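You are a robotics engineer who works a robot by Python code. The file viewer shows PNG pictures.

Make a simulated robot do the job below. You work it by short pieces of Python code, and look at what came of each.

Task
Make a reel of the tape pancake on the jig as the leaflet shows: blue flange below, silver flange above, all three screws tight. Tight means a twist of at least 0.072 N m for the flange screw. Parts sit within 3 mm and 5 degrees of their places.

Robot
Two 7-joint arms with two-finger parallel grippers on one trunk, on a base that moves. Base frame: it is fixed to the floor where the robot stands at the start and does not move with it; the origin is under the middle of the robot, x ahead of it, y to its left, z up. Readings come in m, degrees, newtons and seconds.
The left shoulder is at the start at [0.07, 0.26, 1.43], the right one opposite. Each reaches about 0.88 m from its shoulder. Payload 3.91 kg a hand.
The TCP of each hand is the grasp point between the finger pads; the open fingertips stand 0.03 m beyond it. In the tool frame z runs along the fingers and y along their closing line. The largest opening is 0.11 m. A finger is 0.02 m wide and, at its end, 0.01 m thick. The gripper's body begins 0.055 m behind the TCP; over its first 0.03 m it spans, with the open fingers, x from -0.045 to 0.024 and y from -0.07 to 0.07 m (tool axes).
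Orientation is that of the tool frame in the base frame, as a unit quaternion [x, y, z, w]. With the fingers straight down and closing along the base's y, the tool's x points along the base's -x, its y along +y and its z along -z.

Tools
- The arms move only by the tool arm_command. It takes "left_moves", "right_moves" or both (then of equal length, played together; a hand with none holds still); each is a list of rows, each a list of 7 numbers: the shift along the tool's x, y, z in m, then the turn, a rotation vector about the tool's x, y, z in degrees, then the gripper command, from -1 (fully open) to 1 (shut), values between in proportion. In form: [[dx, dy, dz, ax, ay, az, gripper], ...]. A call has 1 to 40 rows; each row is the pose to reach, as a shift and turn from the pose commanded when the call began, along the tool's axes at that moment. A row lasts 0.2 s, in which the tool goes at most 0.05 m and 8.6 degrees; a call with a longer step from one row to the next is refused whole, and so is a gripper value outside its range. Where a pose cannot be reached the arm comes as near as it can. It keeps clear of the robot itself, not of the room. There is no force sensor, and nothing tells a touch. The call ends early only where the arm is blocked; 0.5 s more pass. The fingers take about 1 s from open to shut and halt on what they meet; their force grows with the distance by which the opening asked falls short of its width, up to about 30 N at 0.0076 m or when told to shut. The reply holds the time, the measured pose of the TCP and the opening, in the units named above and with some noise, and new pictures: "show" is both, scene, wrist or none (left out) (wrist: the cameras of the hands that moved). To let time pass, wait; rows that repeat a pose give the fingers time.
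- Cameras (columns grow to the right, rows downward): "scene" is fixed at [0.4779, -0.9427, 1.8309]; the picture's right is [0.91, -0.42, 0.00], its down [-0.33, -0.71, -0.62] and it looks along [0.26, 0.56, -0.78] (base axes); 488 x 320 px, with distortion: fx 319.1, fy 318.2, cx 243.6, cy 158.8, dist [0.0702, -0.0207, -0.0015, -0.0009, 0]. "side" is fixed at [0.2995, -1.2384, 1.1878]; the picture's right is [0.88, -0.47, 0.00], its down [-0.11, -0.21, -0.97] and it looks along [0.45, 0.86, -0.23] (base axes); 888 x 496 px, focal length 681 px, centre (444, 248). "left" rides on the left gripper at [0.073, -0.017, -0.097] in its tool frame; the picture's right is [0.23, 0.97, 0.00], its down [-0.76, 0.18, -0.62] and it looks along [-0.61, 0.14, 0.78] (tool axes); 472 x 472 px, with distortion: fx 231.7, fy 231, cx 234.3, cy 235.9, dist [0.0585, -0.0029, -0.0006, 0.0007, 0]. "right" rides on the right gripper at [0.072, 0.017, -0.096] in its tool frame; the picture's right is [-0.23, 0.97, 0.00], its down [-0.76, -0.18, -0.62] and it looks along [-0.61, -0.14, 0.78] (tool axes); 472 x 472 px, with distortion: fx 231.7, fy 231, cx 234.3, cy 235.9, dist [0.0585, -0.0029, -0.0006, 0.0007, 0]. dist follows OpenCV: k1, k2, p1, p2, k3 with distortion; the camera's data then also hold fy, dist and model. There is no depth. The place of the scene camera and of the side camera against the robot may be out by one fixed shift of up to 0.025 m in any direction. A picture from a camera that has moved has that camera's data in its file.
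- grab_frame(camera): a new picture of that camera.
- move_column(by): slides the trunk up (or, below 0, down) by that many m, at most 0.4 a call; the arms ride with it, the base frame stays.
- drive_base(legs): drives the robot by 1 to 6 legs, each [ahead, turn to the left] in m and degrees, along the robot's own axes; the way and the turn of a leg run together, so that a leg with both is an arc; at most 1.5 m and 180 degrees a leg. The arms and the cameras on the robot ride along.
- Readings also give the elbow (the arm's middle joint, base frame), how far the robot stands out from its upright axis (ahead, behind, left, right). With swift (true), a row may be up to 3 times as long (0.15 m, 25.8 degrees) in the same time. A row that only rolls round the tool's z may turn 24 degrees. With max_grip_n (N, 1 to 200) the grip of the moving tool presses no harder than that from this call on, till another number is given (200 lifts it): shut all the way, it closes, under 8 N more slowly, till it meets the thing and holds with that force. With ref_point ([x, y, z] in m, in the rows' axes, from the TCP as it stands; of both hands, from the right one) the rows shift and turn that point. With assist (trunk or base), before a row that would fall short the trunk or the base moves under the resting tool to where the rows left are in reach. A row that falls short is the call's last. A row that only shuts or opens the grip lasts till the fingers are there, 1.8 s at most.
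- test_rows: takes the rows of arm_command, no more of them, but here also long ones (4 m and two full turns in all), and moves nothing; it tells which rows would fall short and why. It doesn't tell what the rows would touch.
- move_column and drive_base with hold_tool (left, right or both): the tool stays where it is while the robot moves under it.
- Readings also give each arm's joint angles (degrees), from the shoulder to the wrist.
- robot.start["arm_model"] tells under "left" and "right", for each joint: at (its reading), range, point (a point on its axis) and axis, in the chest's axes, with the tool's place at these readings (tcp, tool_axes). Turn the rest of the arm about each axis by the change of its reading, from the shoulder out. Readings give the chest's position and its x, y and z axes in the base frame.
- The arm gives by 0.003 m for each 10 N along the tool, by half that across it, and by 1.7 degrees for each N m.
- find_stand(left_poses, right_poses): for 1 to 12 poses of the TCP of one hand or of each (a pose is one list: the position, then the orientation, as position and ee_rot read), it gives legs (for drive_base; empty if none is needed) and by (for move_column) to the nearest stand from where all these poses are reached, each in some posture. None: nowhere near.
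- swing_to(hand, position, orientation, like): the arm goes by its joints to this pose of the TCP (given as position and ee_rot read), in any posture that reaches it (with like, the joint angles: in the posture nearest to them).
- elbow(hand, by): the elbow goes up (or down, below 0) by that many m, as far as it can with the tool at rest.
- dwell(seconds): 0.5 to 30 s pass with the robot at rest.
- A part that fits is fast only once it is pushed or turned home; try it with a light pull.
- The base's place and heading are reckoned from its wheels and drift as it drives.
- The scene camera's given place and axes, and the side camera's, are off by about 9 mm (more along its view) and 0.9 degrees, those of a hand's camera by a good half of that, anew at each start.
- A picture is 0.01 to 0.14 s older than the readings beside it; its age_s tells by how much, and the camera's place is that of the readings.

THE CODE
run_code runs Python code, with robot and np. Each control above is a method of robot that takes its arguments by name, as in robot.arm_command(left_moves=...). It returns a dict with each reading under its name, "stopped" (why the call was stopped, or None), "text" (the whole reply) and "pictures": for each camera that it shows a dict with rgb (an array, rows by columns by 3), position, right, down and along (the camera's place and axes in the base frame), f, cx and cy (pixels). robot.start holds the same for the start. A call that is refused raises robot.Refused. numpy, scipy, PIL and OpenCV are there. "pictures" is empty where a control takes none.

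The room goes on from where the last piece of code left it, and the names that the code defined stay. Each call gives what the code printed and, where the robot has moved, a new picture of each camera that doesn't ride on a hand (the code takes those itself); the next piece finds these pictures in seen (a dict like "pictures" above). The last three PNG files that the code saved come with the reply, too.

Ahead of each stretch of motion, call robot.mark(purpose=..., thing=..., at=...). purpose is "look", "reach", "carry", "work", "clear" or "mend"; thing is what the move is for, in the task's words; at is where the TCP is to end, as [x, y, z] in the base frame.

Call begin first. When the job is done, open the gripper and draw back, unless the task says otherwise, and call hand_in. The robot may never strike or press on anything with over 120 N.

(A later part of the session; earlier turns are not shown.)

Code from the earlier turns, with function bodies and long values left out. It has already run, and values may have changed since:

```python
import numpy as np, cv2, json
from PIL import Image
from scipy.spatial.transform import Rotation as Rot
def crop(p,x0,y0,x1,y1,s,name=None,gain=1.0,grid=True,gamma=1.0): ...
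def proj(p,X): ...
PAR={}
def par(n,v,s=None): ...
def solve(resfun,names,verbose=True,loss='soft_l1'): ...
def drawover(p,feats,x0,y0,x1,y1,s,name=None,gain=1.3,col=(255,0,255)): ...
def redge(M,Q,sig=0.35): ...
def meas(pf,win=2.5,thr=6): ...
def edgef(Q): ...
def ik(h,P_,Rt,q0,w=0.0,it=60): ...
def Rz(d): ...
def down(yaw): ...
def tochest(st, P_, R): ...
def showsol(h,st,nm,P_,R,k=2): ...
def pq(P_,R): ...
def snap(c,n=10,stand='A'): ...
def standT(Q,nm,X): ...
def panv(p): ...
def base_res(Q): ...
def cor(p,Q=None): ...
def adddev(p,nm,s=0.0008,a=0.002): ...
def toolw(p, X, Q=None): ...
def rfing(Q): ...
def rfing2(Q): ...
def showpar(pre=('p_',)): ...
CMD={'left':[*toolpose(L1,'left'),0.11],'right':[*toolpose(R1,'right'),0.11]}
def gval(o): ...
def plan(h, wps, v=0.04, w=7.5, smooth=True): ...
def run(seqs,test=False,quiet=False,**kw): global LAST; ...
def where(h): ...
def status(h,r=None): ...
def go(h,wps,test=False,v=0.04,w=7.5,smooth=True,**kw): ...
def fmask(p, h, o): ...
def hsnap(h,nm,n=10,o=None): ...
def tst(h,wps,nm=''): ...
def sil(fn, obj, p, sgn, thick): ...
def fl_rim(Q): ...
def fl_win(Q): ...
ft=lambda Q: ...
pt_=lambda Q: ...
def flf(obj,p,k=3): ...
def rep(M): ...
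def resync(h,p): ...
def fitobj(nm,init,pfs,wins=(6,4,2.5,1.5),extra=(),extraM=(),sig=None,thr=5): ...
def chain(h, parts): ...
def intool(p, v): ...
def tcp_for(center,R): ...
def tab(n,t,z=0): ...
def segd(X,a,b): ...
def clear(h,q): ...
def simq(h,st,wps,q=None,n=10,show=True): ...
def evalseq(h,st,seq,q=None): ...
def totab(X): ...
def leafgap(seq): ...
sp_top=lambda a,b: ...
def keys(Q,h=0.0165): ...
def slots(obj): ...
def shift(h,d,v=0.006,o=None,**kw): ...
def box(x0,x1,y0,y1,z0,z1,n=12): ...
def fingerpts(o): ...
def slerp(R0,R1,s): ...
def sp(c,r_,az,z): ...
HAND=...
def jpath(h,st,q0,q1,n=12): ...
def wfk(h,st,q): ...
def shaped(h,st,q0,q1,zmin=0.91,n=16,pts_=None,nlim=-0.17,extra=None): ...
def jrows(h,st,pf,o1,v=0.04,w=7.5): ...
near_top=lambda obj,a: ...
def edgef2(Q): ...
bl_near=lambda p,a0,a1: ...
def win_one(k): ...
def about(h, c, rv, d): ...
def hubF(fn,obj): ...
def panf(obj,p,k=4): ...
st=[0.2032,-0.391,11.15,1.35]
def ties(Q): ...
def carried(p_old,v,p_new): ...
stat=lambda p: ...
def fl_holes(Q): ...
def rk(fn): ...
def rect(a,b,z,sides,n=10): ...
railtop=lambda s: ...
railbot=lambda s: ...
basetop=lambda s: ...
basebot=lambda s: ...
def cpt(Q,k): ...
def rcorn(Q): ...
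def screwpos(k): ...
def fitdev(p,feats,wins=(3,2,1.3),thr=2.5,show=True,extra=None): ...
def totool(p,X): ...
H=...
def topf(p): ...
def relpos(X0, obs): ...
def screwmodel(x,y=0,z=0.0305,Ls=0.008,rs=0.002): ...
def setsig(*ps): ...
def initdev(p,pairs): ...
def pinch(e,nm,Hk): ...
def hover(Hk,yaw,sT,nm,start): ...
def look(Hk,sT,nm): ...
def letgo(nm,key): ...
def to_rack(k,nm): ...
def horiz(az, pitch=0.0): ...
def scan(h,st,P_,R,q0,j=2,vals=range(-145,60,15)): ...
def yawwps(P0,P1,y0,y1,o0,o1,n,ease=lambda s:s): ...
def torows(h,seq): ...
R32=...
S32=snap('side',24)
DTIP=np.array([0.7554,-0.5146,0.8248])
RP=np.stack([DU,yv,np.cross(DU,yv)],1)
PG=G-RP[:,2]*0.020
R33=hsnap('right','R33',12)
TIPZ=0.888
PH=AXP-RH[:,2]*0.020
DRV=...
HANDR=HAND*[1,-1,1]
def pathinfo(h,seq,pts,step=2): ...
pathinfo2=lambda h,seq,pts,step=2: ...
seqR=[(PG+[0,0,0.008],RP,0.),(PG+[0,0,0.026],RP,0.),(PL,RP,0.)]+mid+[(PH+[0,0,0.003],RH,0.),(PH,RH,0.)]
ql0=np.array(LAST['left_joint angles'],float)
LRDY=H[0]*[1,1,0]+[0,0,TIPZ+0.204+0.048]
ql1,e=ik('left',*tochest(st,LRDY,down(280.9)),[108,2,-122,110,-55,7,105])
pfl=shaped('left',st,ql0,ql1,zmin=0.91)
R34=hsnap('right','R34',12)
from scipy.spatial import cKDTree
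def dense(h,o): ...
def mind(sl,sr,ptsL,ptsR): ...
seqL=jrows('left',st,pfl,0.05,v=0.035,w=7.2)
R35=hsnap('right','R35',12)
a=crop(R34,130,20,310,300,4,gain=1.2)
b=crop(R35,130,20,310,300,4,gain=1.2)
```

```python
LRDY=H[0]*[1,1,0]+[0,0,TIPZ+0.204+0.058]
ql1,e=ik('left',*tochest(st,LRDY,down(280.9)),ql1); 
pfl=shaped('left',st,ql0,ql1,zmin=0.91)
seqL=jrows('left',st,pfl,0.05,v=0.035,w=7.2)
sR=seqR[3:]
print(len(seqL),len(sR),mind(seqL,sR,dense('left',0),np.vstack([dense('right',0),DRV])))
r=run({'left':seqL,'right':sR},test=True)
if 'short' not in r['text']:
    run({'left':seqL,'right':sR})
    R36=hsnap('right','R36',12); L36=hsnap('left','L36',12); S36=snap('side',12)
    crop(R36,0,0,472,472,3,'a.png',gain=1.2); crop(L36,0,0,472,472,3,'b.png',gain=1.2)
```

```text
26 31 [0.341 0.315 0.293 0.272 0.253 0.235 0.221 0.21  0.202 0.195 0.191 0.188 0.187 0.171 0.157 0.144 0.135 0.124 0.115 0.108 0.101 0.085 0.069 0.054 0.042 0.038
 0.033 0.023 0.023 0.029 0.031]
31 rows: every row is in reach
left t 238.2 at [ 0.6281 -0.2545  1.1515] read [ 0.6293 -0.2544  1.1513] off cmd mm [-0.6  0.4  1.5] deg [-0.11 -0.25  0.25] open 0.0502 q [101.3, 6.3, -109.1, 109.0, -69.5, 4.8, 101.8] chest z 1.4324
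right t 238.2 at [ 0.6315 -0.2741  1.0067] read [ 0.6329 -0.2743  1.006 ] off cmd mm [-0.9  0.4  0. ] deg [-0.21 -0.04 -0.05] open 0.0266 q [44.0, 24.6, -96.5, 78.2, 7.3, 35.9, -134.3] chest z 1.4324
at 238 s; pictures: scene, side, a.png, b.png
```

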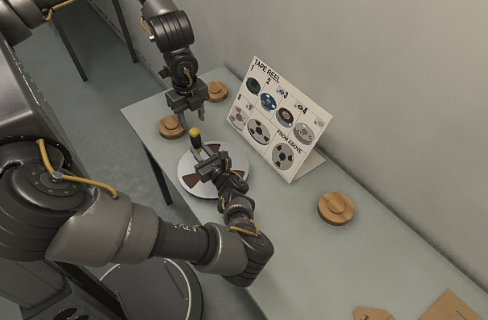

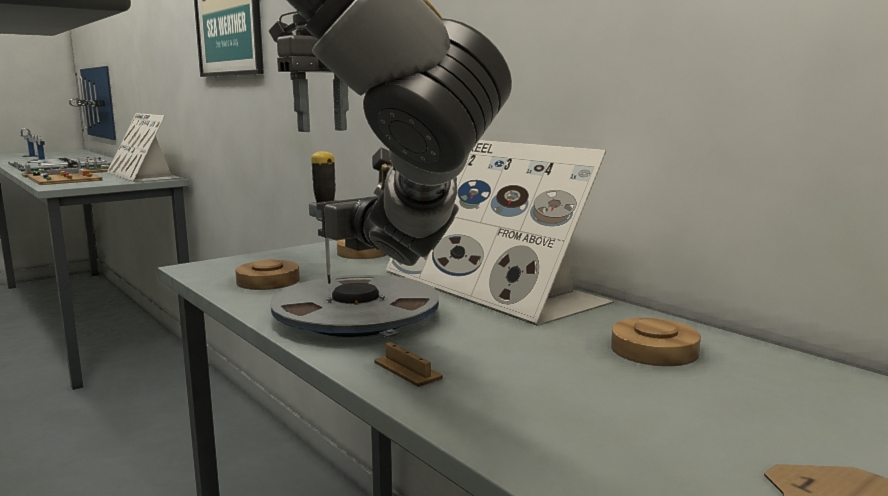

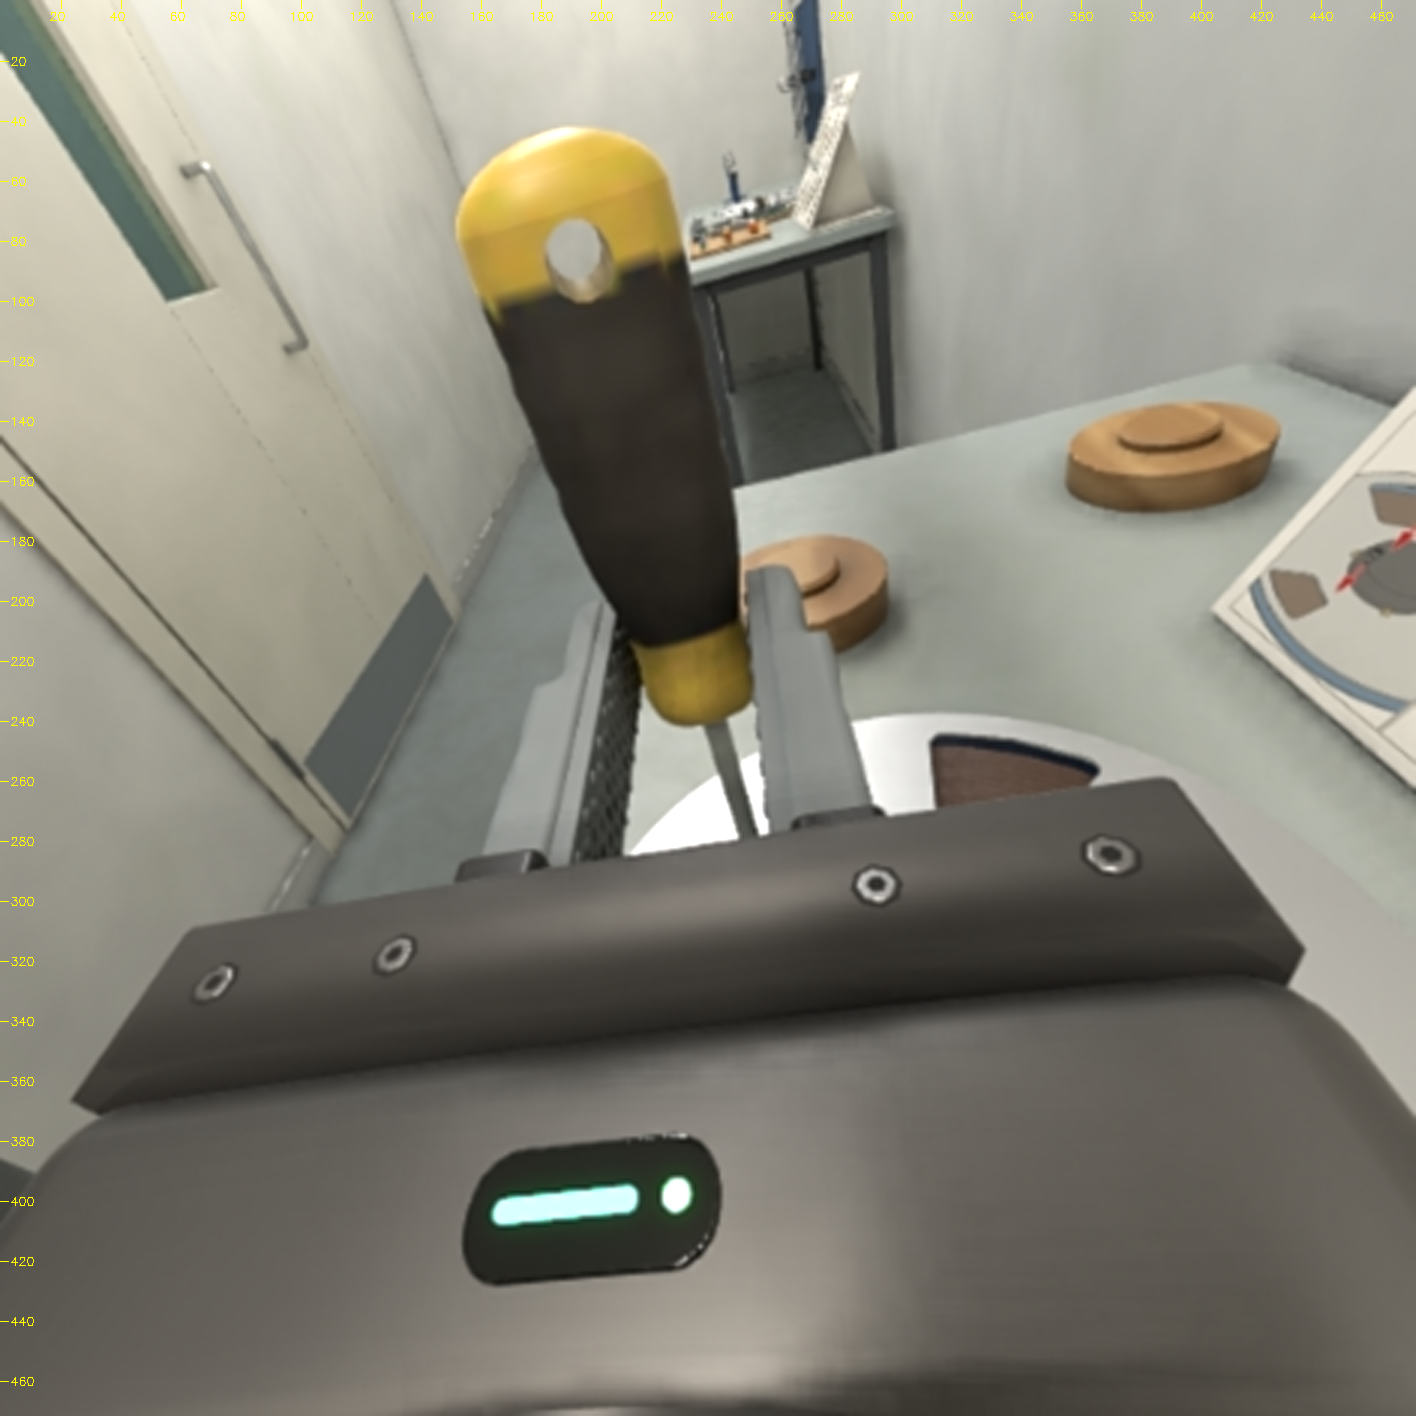

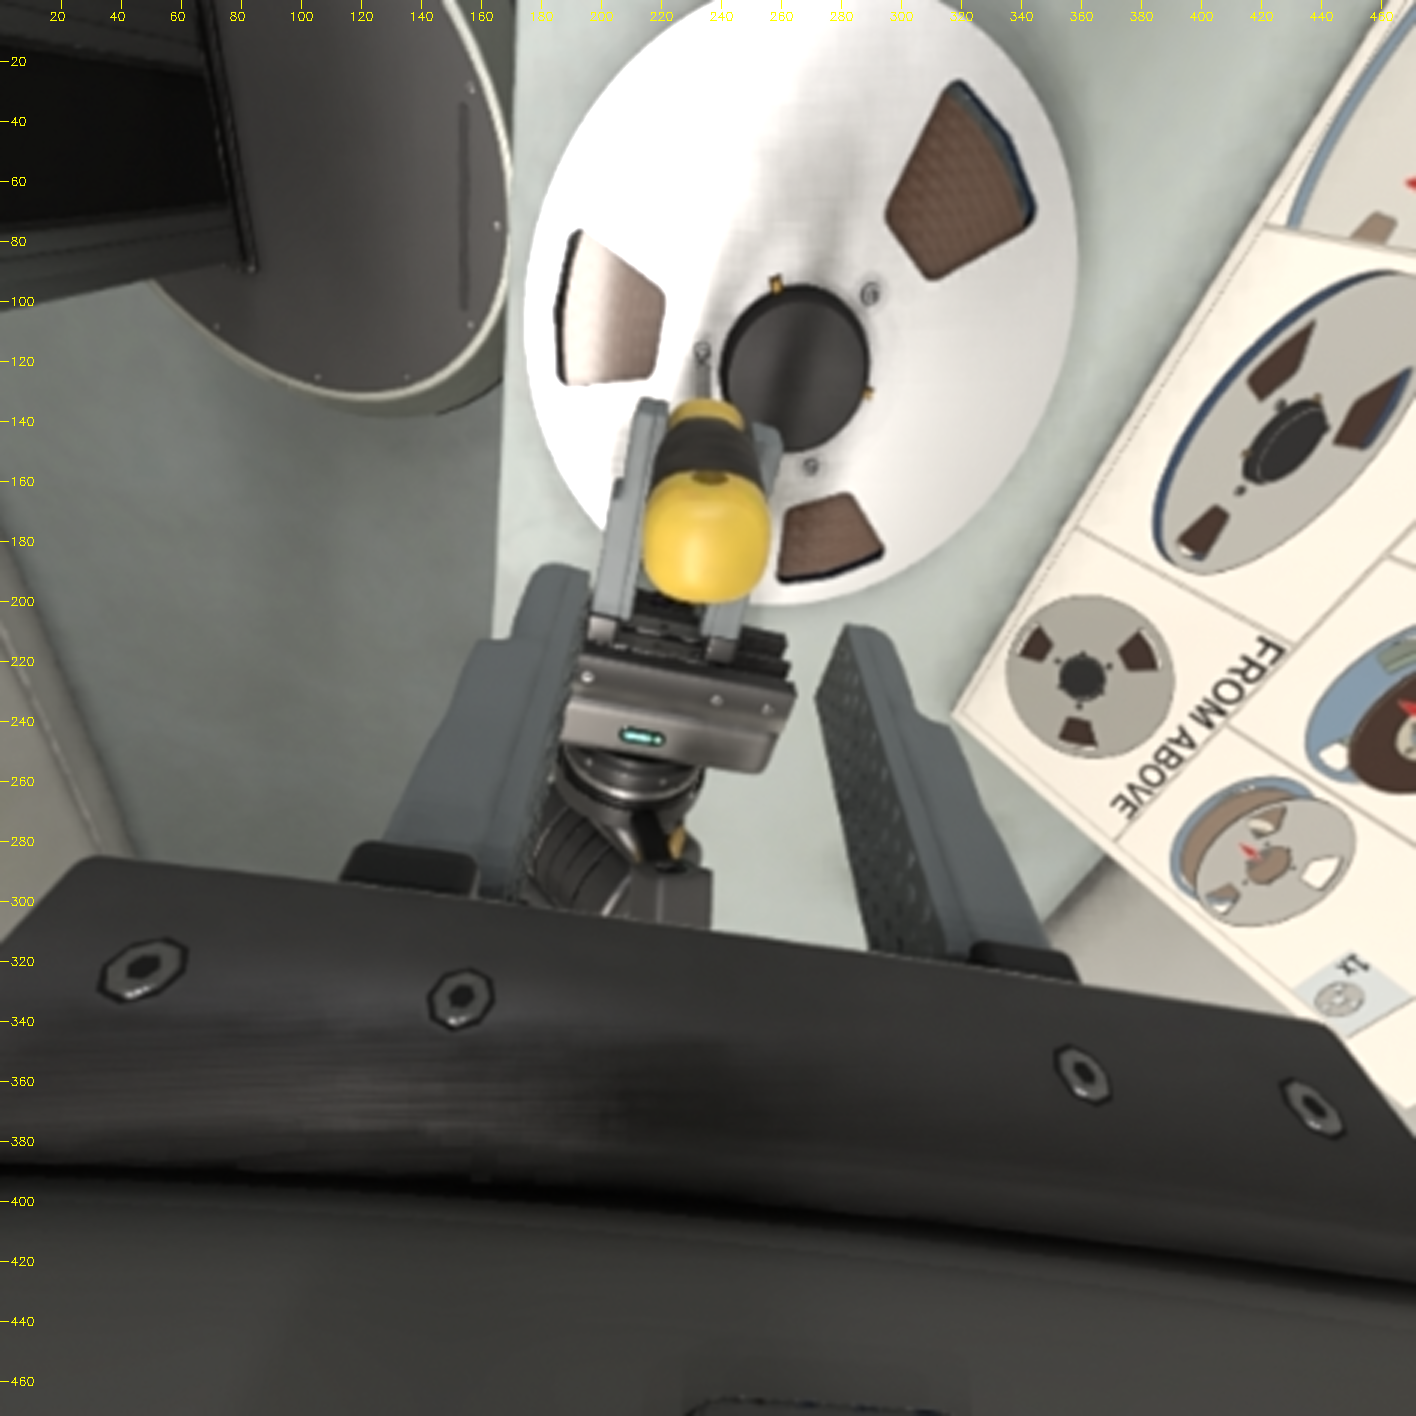

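```python
from scipy.interpolate import PchipInterpolator
SK=np.array([0.1005,0.103,0.107,0.111,0.118,0.123,0.130,0.140,0.152,0.170,0.188,0.195,0.199,0.202,0.204])
par('prof',[0.007,0.0105,0.0123,0.0125,0.012,0.0116,0.0128,0.0147,0.0156,0.0156,0.0157,0.0154,0.0135,0.009,0.002],0.001)
par('pexp',[2.6],0.5); par('rsh',[0.0025],0.0005); par('dlen',[0.0],0.002)
def dframe(v):
    # v: tip xyz + rotation vector ; local z runs from tip to handle, local x along the hanging hole
    return v[:3],Rot.from_rotvec(v[3:6]).as_matrix()
def dsurf(Q,s,th):
    r=PchipInterpolator(SK,Q['prof'])(s); e=Q['pexp'][0]; k=(abs(np.cos(th))**e+abs(np.sin(th))**e)**(-1/e)
    return np.stack([r*k*np.cos(th),r*k*np.sin(th),s+Q['dlen'][0]+0*th],-1)
def dpose(Q,obj):
    o,R=dframe(Q[obj]) if isinstance(obj,str) else obj(Q)
    return o,R
def dsil(p,obj,s0=0.104,s1=0.2035):
    o,R=dpose(PAR,obj); c=(cor(p)['position']-o)@R
    S_,T_=np.meshgrid(np.linspace(s0,s1,70),np.linspace(0,2*np.pi,121),indexing='ij')
    X=dsurf(PAR,S_,T_); N=np.cross(dsurf(PAR,S_,T_+1e-3)-X,dsurf(PAR,S_+1e-5,T_)-X); N/=np.linalg.norm(N,axis=-1,keepdims=True)
    f=((X-c)*N).sum(-1); ss=[];tt=[]
    for i,j in zip(*np.where(f[:,:-1]*f[:,1:]<0)):
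        w=f[i,j]/(f[i,j]-f[i,j+1]); ss.append(S_[i,j]); tt.append(T_[i,j]+w*(T_[i,j+1]-T_[i,j]))
    for i,j in zip(*np.where(f[:-1,::3]*f[1:,::3]<0)):
        j*=3; w=f[i,j]/(f[i,j]-f[i+1,j]); s=S_[i,j]+w*(S_[i+1,j]-S_[i,j])
        if s>0.19: ss.append(s); tt.append(T_[i,j])
    ss=np.array(ss);tt=np.array(tt); X=dsurf(PAR,ss,tt); N=np.cross(dsurf(PAR,ss,tt+1e-3)-X,dsurf(PAR,ss+1e-5,tt)-X); T=np.cross(N,X-c); T/=np.linalg.norm(T,axis=1,keepdims=True)
    # drop points hidden by the handle itself
    vis=np.ones(len(ss),bool); pr=PchipInterpolator(SK,PAR['prof'],extrapolate=False); e=PAR['pexp'][0]
    for d in np.linspace(0.004,0.11,40):
        Y=X+(c-X)/np.linalg.norm(c-X,axis=1,keepdims=True)*d; rr=(abs(Y[:,0])**e+abs(Y[:,1])**e)**(1/e); vis&=~(rr<pr(Y[:,2]-PAR['dlen'][0])+0.0*d-0.0001)
    ss,tt,T=ss[vis],tt[vis],T[vis]
    def fn(Q):
        o,R=dpose(Q,obj); return dsurf(Q,ss,tt)@R.T+o,T@R.T
    return fn
def dpt(Q,obj,s): o,R=dpose(Q,obj); return o+R[:,2]*s
Rl=np.stack([-RP[:,2],RP[:,1],RP[:,0]],1); print(np.linalg.det(Rl))
par('dT',np.r_[DTIP,Rot.from_matrix(Rl).as_rotvec()],[.003]*3+[.05]*3)
setsig(R33,R35,R36,L36)
def ex(Q): return np.r_[(proj(cor(R32,Q),dpt(Q,'dT',0))[0]-(255.0,263.5))/0.3,(proj(cor(S32,Q),dpt(Q,'dT',0))[0]-(483.8,362.2))/0.3]
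for w in (4,2.5,1.5):
    M=meas([(p,[dsil(p,'dT')]) for p in (R32,R33,S32)],w,6)
    solve(lambda Q:np.r_[redge(M,Q,0.5),ex(Q)],['dT','prof','pexp','dlen','d_R32','d_R33'],verbose=(w==1.5),loss='cauchy')
rep(M)
o,R=dframe(PAR['dT']); print(R)
a=drawover(R33,[dsil(R33,'dT')],130,20,310,260,4); b=drawover(R32,[dsil(R32,'dT')],170,55,290,215,6); c=drawover(S32,[dsil(S32,'dT')],515,360,605,440,12)
Image.fromarray(np.hstack([a,b])).save('a.png'); Image.fromarray(c).save('b.png')
```

```text
1.0
dT [ 0.7556 -0.5152  0.8253  1.1496 -1.2217  1.3287] +- [0.0005 0.001  0.0005 0.0146 0.022  0.0229]
prof [0.007  0.0108 0.0127 0.0129 0.0121 0.0114 0.0128 0.0147 0.0157 0.0158 0.016  0.0159 0.014  0.0092 0.0022] +- [0.001  0.0004 0.0002 0.0001 0.0002 0.0001 0.0001 0.0001 0.0001 0.0001 0.0001 0.0001 0.0002 0.0005 0.0008]
pexp [2.3908] +- [0.0506]
dlen [-0.] +- [0.0009]
d_R32 [ 0.0008 -0.0005 -0.0004  0.0001 -0.      0.0004] +- [0.0004 0.0005 0.0005 0.0012 0.0012 0.0011]
d_R33 [-0.0006 -0.0004 -0.001   0.0001  0.     -0.0004] +- [0.0004 0.0005 0.0004 0.0012 0.0012 0.001 ]
R32 145 -0.03 0.14; R33 135 0.00 0.16; side 151 0.01 0.13; 
[[-0.0948 -0.995   0.0324]
 [ 0.051  -0.0374 -0.998 ]
 [ 0.9942 -0.093   0.0543]]
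at 238 s; pictures: a.png, b.png
```

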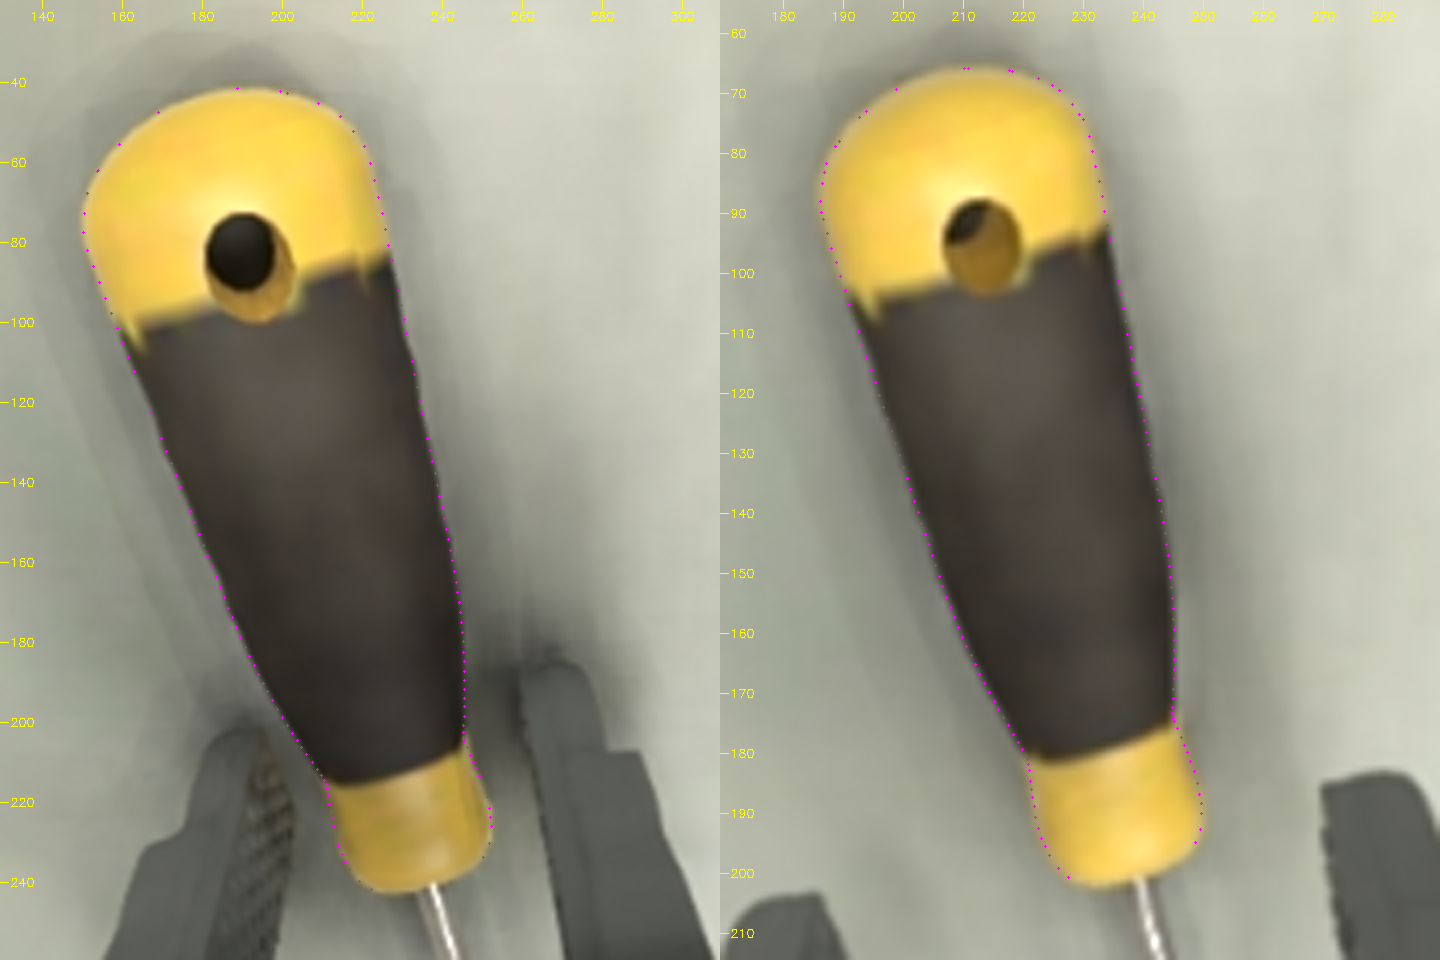

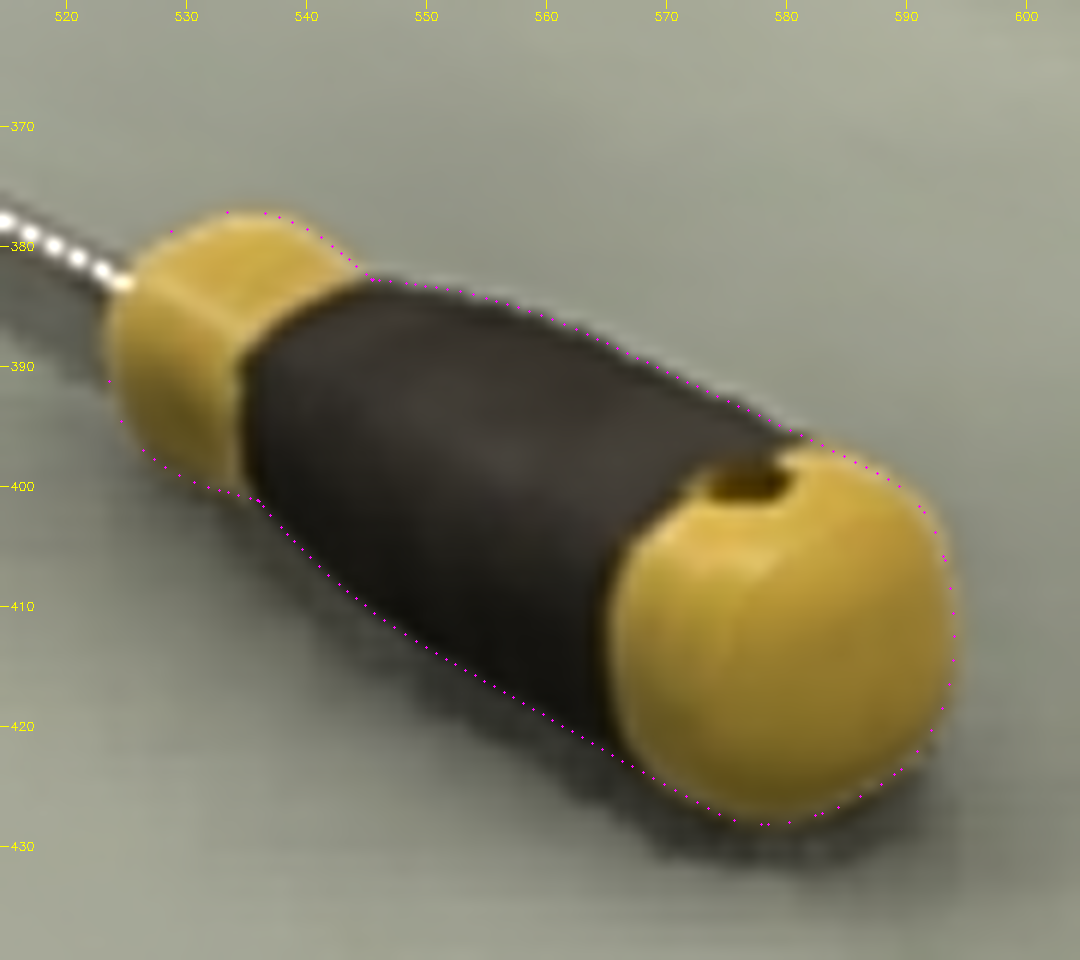

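```python
o,R=dframe(PAR['dT']); oR=totool(R33,o); RR=(toolw(R33,np.eye(3))-toolw(R33,[0,0,0.]))@R
print('in right tool: tip',oR,'axis',RR[:,2],'hole',RR[:,0])
DINR=(oR,RR)
Rw=(toolw(R36,np.eye(3))-toolw(R36,[0,0,0.])).T
par('dH',np.r_[toolw(R36,oR),Rot.from_matrix(Rw@RR).as_rotvec()],[.003]*3+[.04]*3)
fitdev(L36,topf(L36))
a=drawover(L36,[dsil(L36,'dH'),np.array([dpt(PAR,'dH',s) for s in (0,0.012,0.05)])],200,100,280,210,10); 
b=drawover(S36,[dsil(S36,'dH'),np.array([dpt(PAR,'dH',s) for s in (0,0.012,0.05)])],295,145,355,310,7)
c=drawover(R36,[dsil(R36,'dH')],130,20,310,290,4)
def hs(l):
    h=max(x.shape[0] for x in l); return np.hstack([np.pad(x,((0,h-x.shape[0]),(0,0),(0,0))) for x in l])
Image.fromarray(hs([a,b,c])).save('a.png')
```

```text
in right tool: tip [-0.1183  0.0003  0.0193] axis [ 1.     -0.0026  0.0096] hole [ 0.0098  0.0954 -0.9954]
L36 117 -0.02 0.06; L36 78 0.20 0.22; L36 21 -0.23 0.26; L36 20 -0.73 0.73; 
dev [ 0.0014  0.0003 -0.0007  0.0005 -0.0003  0.0015] TCP [ 0.6295 -0.2542  1.1508]
at 238 s; pictures: a.png
```

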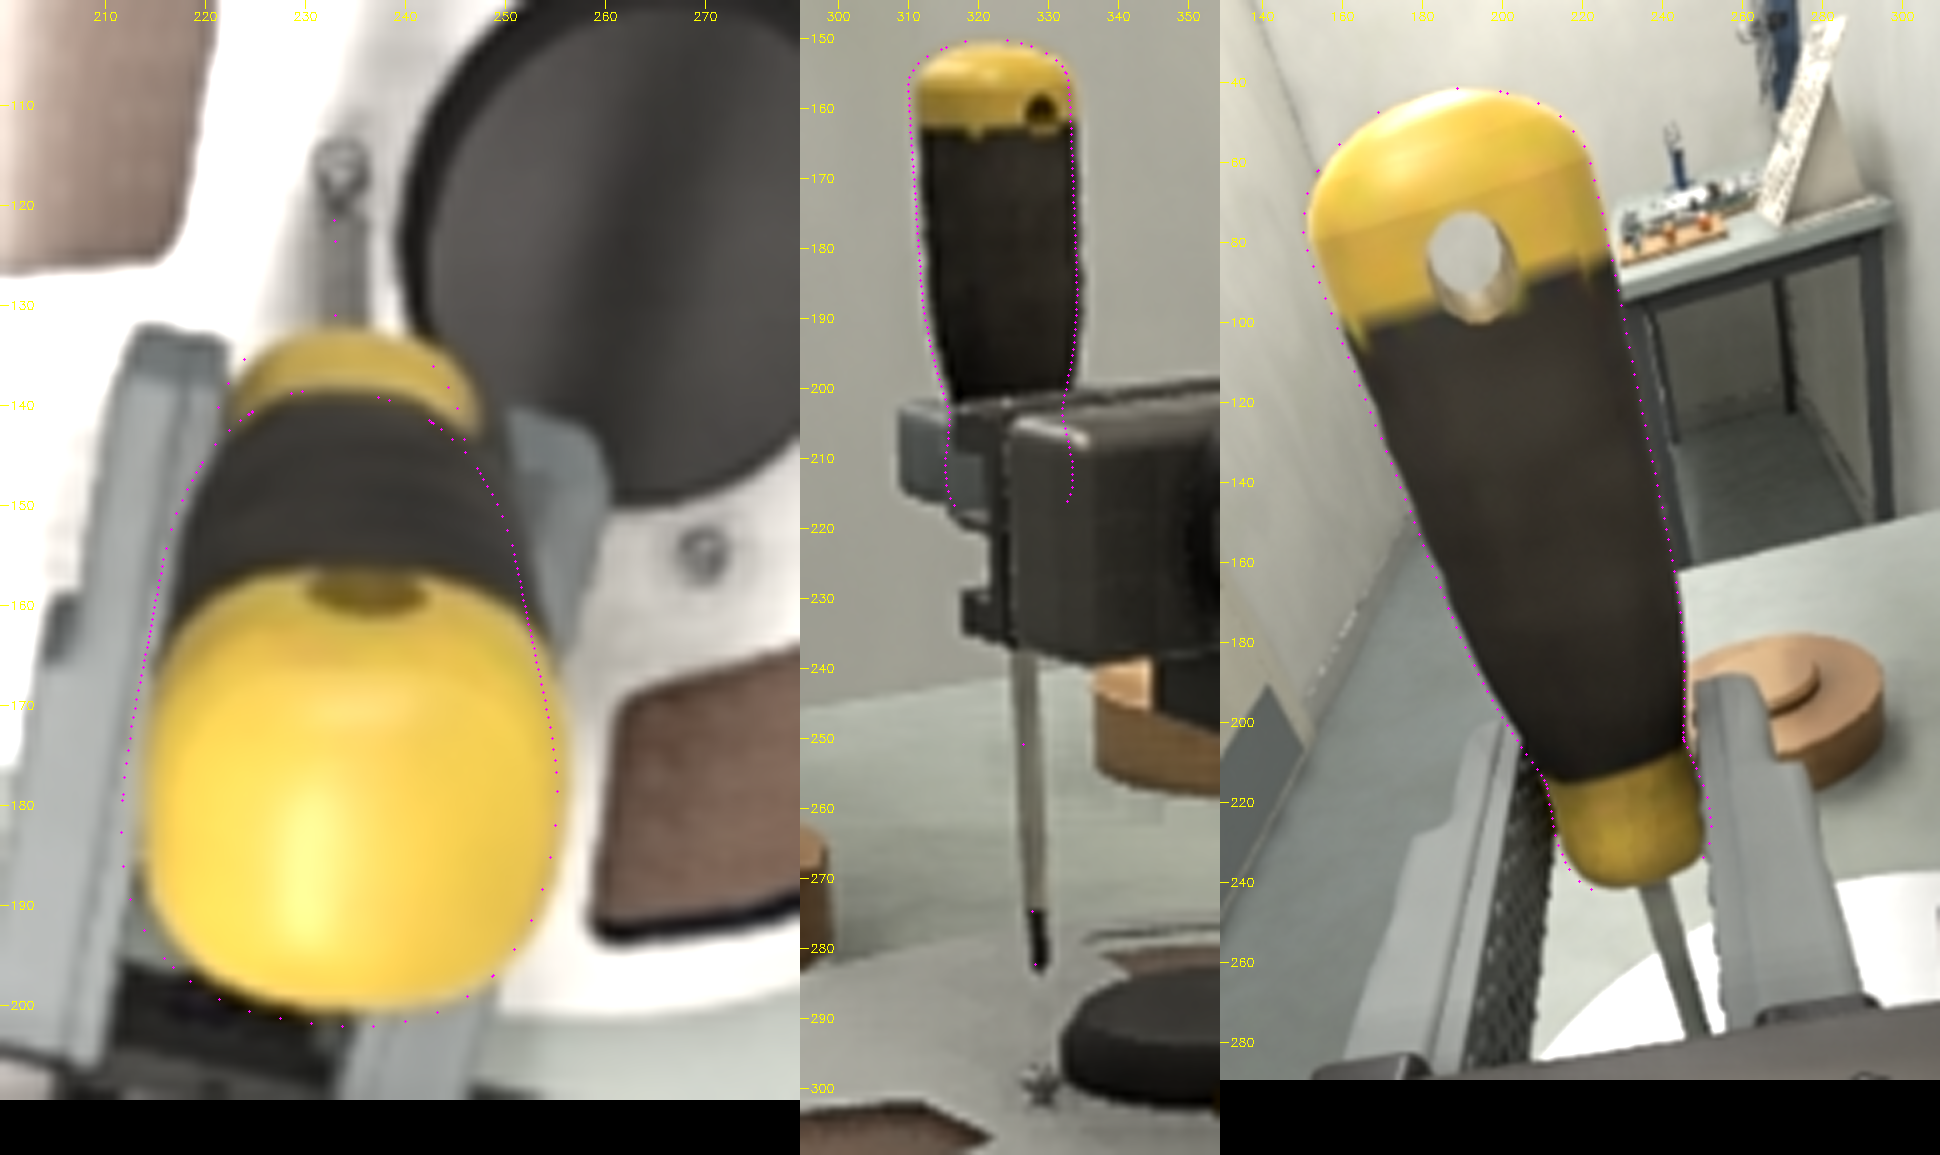

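```python
def shaft(p,obj,s0=0.015,s1=0.095,n=20):
    o,R=dpose(PAR,obj); c=(cor(p)['position']-o)@R; u=np.array([-c[1],c[0],0.]); u/=np.linalg.norm(u)
    ss=np.linspace(s0,s1,n)
    def fn(Q):
        o,R=dpose(Q,obj); X=np.vstack([sg*Q['rsh'][0]*u+np.outer(ss,[0,0,1.]) for sg in(-1,1)]); return X@R.T+o,np.tile(R[:,2],(2*n,1))
    return fn
def ex(Q): return np.r_[(proj(cor(S36,Q),dpt(Q,'dH',0))[0]-(328.8,283.5))/[0.25,0.6]]
for w in (2.5,1.8,1.3):
    M=meas([(R36,[dsil(R36,'dH'),shaft(R36,'dH',0.05,0.088)]),(L36,[dsil(L36,'dH')]+topf(L36)),(S36,[dsil(S36,'dH',0.132),shaft(S36,'dH',0.002,0.05)])],w,5)
    solve(lambda Q:np.r_[redge(M,Q,0.5),ex(Q)],['dH','d_R36','d_L36','rsh'],verbose=(w==1.3),loss='cauchy')
rep(M)
def inl(p,obj):
    o,R=dpose(PAR,obj); Rt=(toolw(p,np.eye(3))-toolw(p,[0,0,0.])); return totool(p,o),Rt@R
o,R=dframe(PAR['dH']); print('world tip',o,'axis',R[:,2],'hole az',np.degrees(np.arctan2(R[1,0],R[0,0])))
oL,RL=inl(L36,'dH'); print('in left: tip',oL,'axis',RL[:,2],'handle mid',oL+RL[:,2]*0.175)
oL,RL=inl(R36,'dH'); print('in right: tip',oL,'axis',RL[:,2],'handle mid',oL+RL[:,2]*0.175)
print('left true',toolw(L36,[0,0,0.]),CMD['left'][0],'right true',toolw(R36,[0,0,0.]),CMD['right'][0])
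a=drawover(L36,[dsil(L36,'dH'),np.array([dpt(PAR,'dH',s) for s in (0,0.012,0.05)])],200,100,280,210,10); 
b=drawover(S36,[dsil(S36,'dH'),shaft(S36,'dH',0.002,0.05),np.array([dpt(PAR,'dH',s) for s in (0,0.012,0.05)])],295,145,355,310,7)
c=drawover(R36,[dsil(R36,'dH'),shaft(R36,'dH',0.05,0.088)],130,20,310,290,4)
Image.fromarray(hs([a,b,c])).save('a.png')
```

```text
dH [ 0.6295 -0.2546  0.8873 -0.0072 -0.0108 -1.2391] +- [0.0002 0.0004 0.0002 0.002  0.0014 0.0256]
d_R36 [ 0.0017 -0.0009 -0.0009 -0.      0.0007 -0.0001] +- [0.0001 0.0004 0.0002 0.0012 0.0011 0.0012]
d_L36 [ 0.002   0.0001 -0.0005  0.001   0.0014  0.0015] +- [0.0002 0.0003 0.0002 0.001  0.0005 0.0009]
rsh [0.0028] +- [0.0001]
R36 96 0.05 0.25; R36 19 -0.05 0.09; L36 125 -0.01 0.24; L36 117 -0.03 0.06; L36 78 0.21 0.22; L36 20 -0.14 0.16; L36 23 -0.73 0.73; side 143 0.07 0.09; side 40 0.04 0.13; 
world tip [ 0.6295 -0.2546  0.8873] axis [-0.0043  0.0114  0.9999] hole az -70.99464227435897
in left: tip [ 0.0002 -0.0013  0.2637] axis [ 0.0105  0.0007 -0.9999] handle mid [ 0.002  -0.0012  0.0887]
in right: tip [-0.1185  0.0003  0.0211] axis [ 1.     -0.0029  0.0083] handle mid [ 0.0565 -0.0002  0.0226]
left true [ 0.6301 -0.2543  1.1509] [ 0.6286 -0.2549  1.15  ] right true [ 0.6332 -0.275   1.0058] [ 0.6324 -0.2745  1.0067]
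at 238 s; pictures: a.png
```

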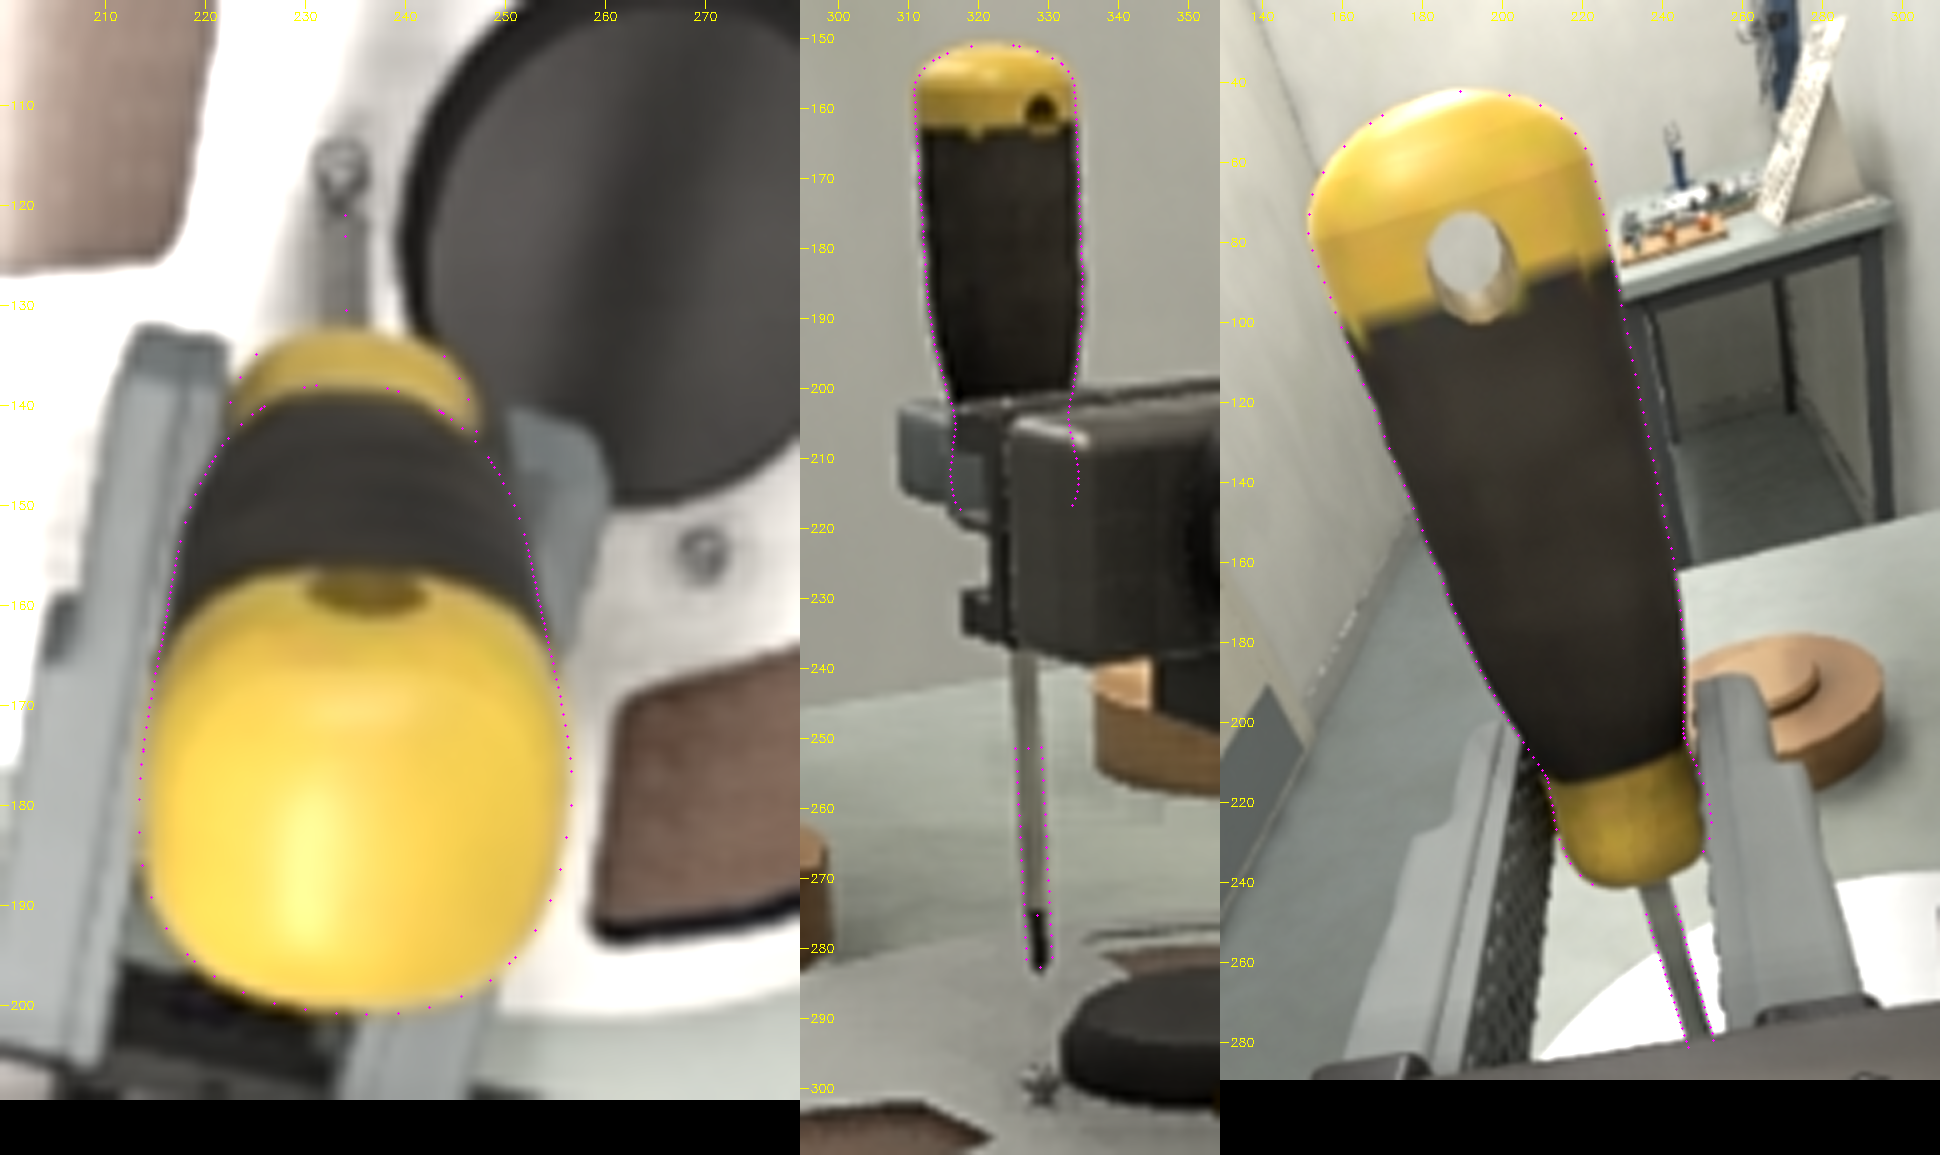

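```python
o,R=dframe(PAR['dH'])
for roll in (-10,-5,0,5):
    Rr=R@Rz(roll); hp=lambda sg:o+Rr@[sg*0.0152,0,0.1875]
    print(roll,'R36',proj(cor(R36),[hp(1),hp(-1)]).round(1).ravel(),'L36',proj(cor(L36),hp(-1)).round(1),'S36',proj(cor(S36),hp(1)).round(1))
oL,RL=inl(L36,'dH'); zt=-RL[:,2]
Rt=Rot.from_rotvec(np.cross([0,0,1.],zt)).as_matrix()
P0,R0,_=CMD['left']; PT=P0+R0@(oL+RL[:,2]*0.178); RT=R0@Rt@Rz(-5)
print(PT,RT)
robot.mark(purpose='reach',thing='screwdriver',at=[float(x) for x in PT])
go('left',[(PT-RT[:,2]*0.062,RT,0.046,0.02),(PT-RT[:,2]*0.012,RT,0.044,0.02),(PT,RT,0.044,0.008)])
R37=hsnap('right','R37',12); L37=hsnap('left','L37',12); S37=snap('side',12)
Image.fromarray(hs([crop(L37,150,90,330,330,5,gain=1.2),crop(R37,110,0,310,290,4,gain=1.3)])).save('a.png')
```

```text
-10 R36 [187.3  96.5 198.3  86.3] L36 [[240.4 157.9]] S36 [[327.2 162.6]]
-5 R36 [190.4  95.7 195.8  87. ] L36 [[238.6 157.5]] S36 [[328.  162.5]]
0 R36 [193.4  94.8 193.3  87.8] L36 [[236.8 157.3]] S36 [[328.8 162.4]]
5 R36 [196.5  93.8 190.9  88.5] L36 [[235.  157.2]] S36 [[329.5 162.3]]
[ 0.6271 -0.2531  1.0643] [[-0.274   0.9617  0.0013]
 [ 0.9617  0.274  -0.0104]
 [-0.0104 -0.0016 -0.9999]]
left t 240.4 at [ 0.626  -0.2526  1.0654] read [ 0.6277 -0.2541  1.0643] off cmd mm [-1.1  0.4  1.1] deg [ 0.17 -0.21  0.02] open 0.0441 q [91.1, 5.4, -113.8, 103.4, -66.2, -4.5, 101.6] chest z 1.4324
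at 240 s; pictures: scene, side, a.png
```

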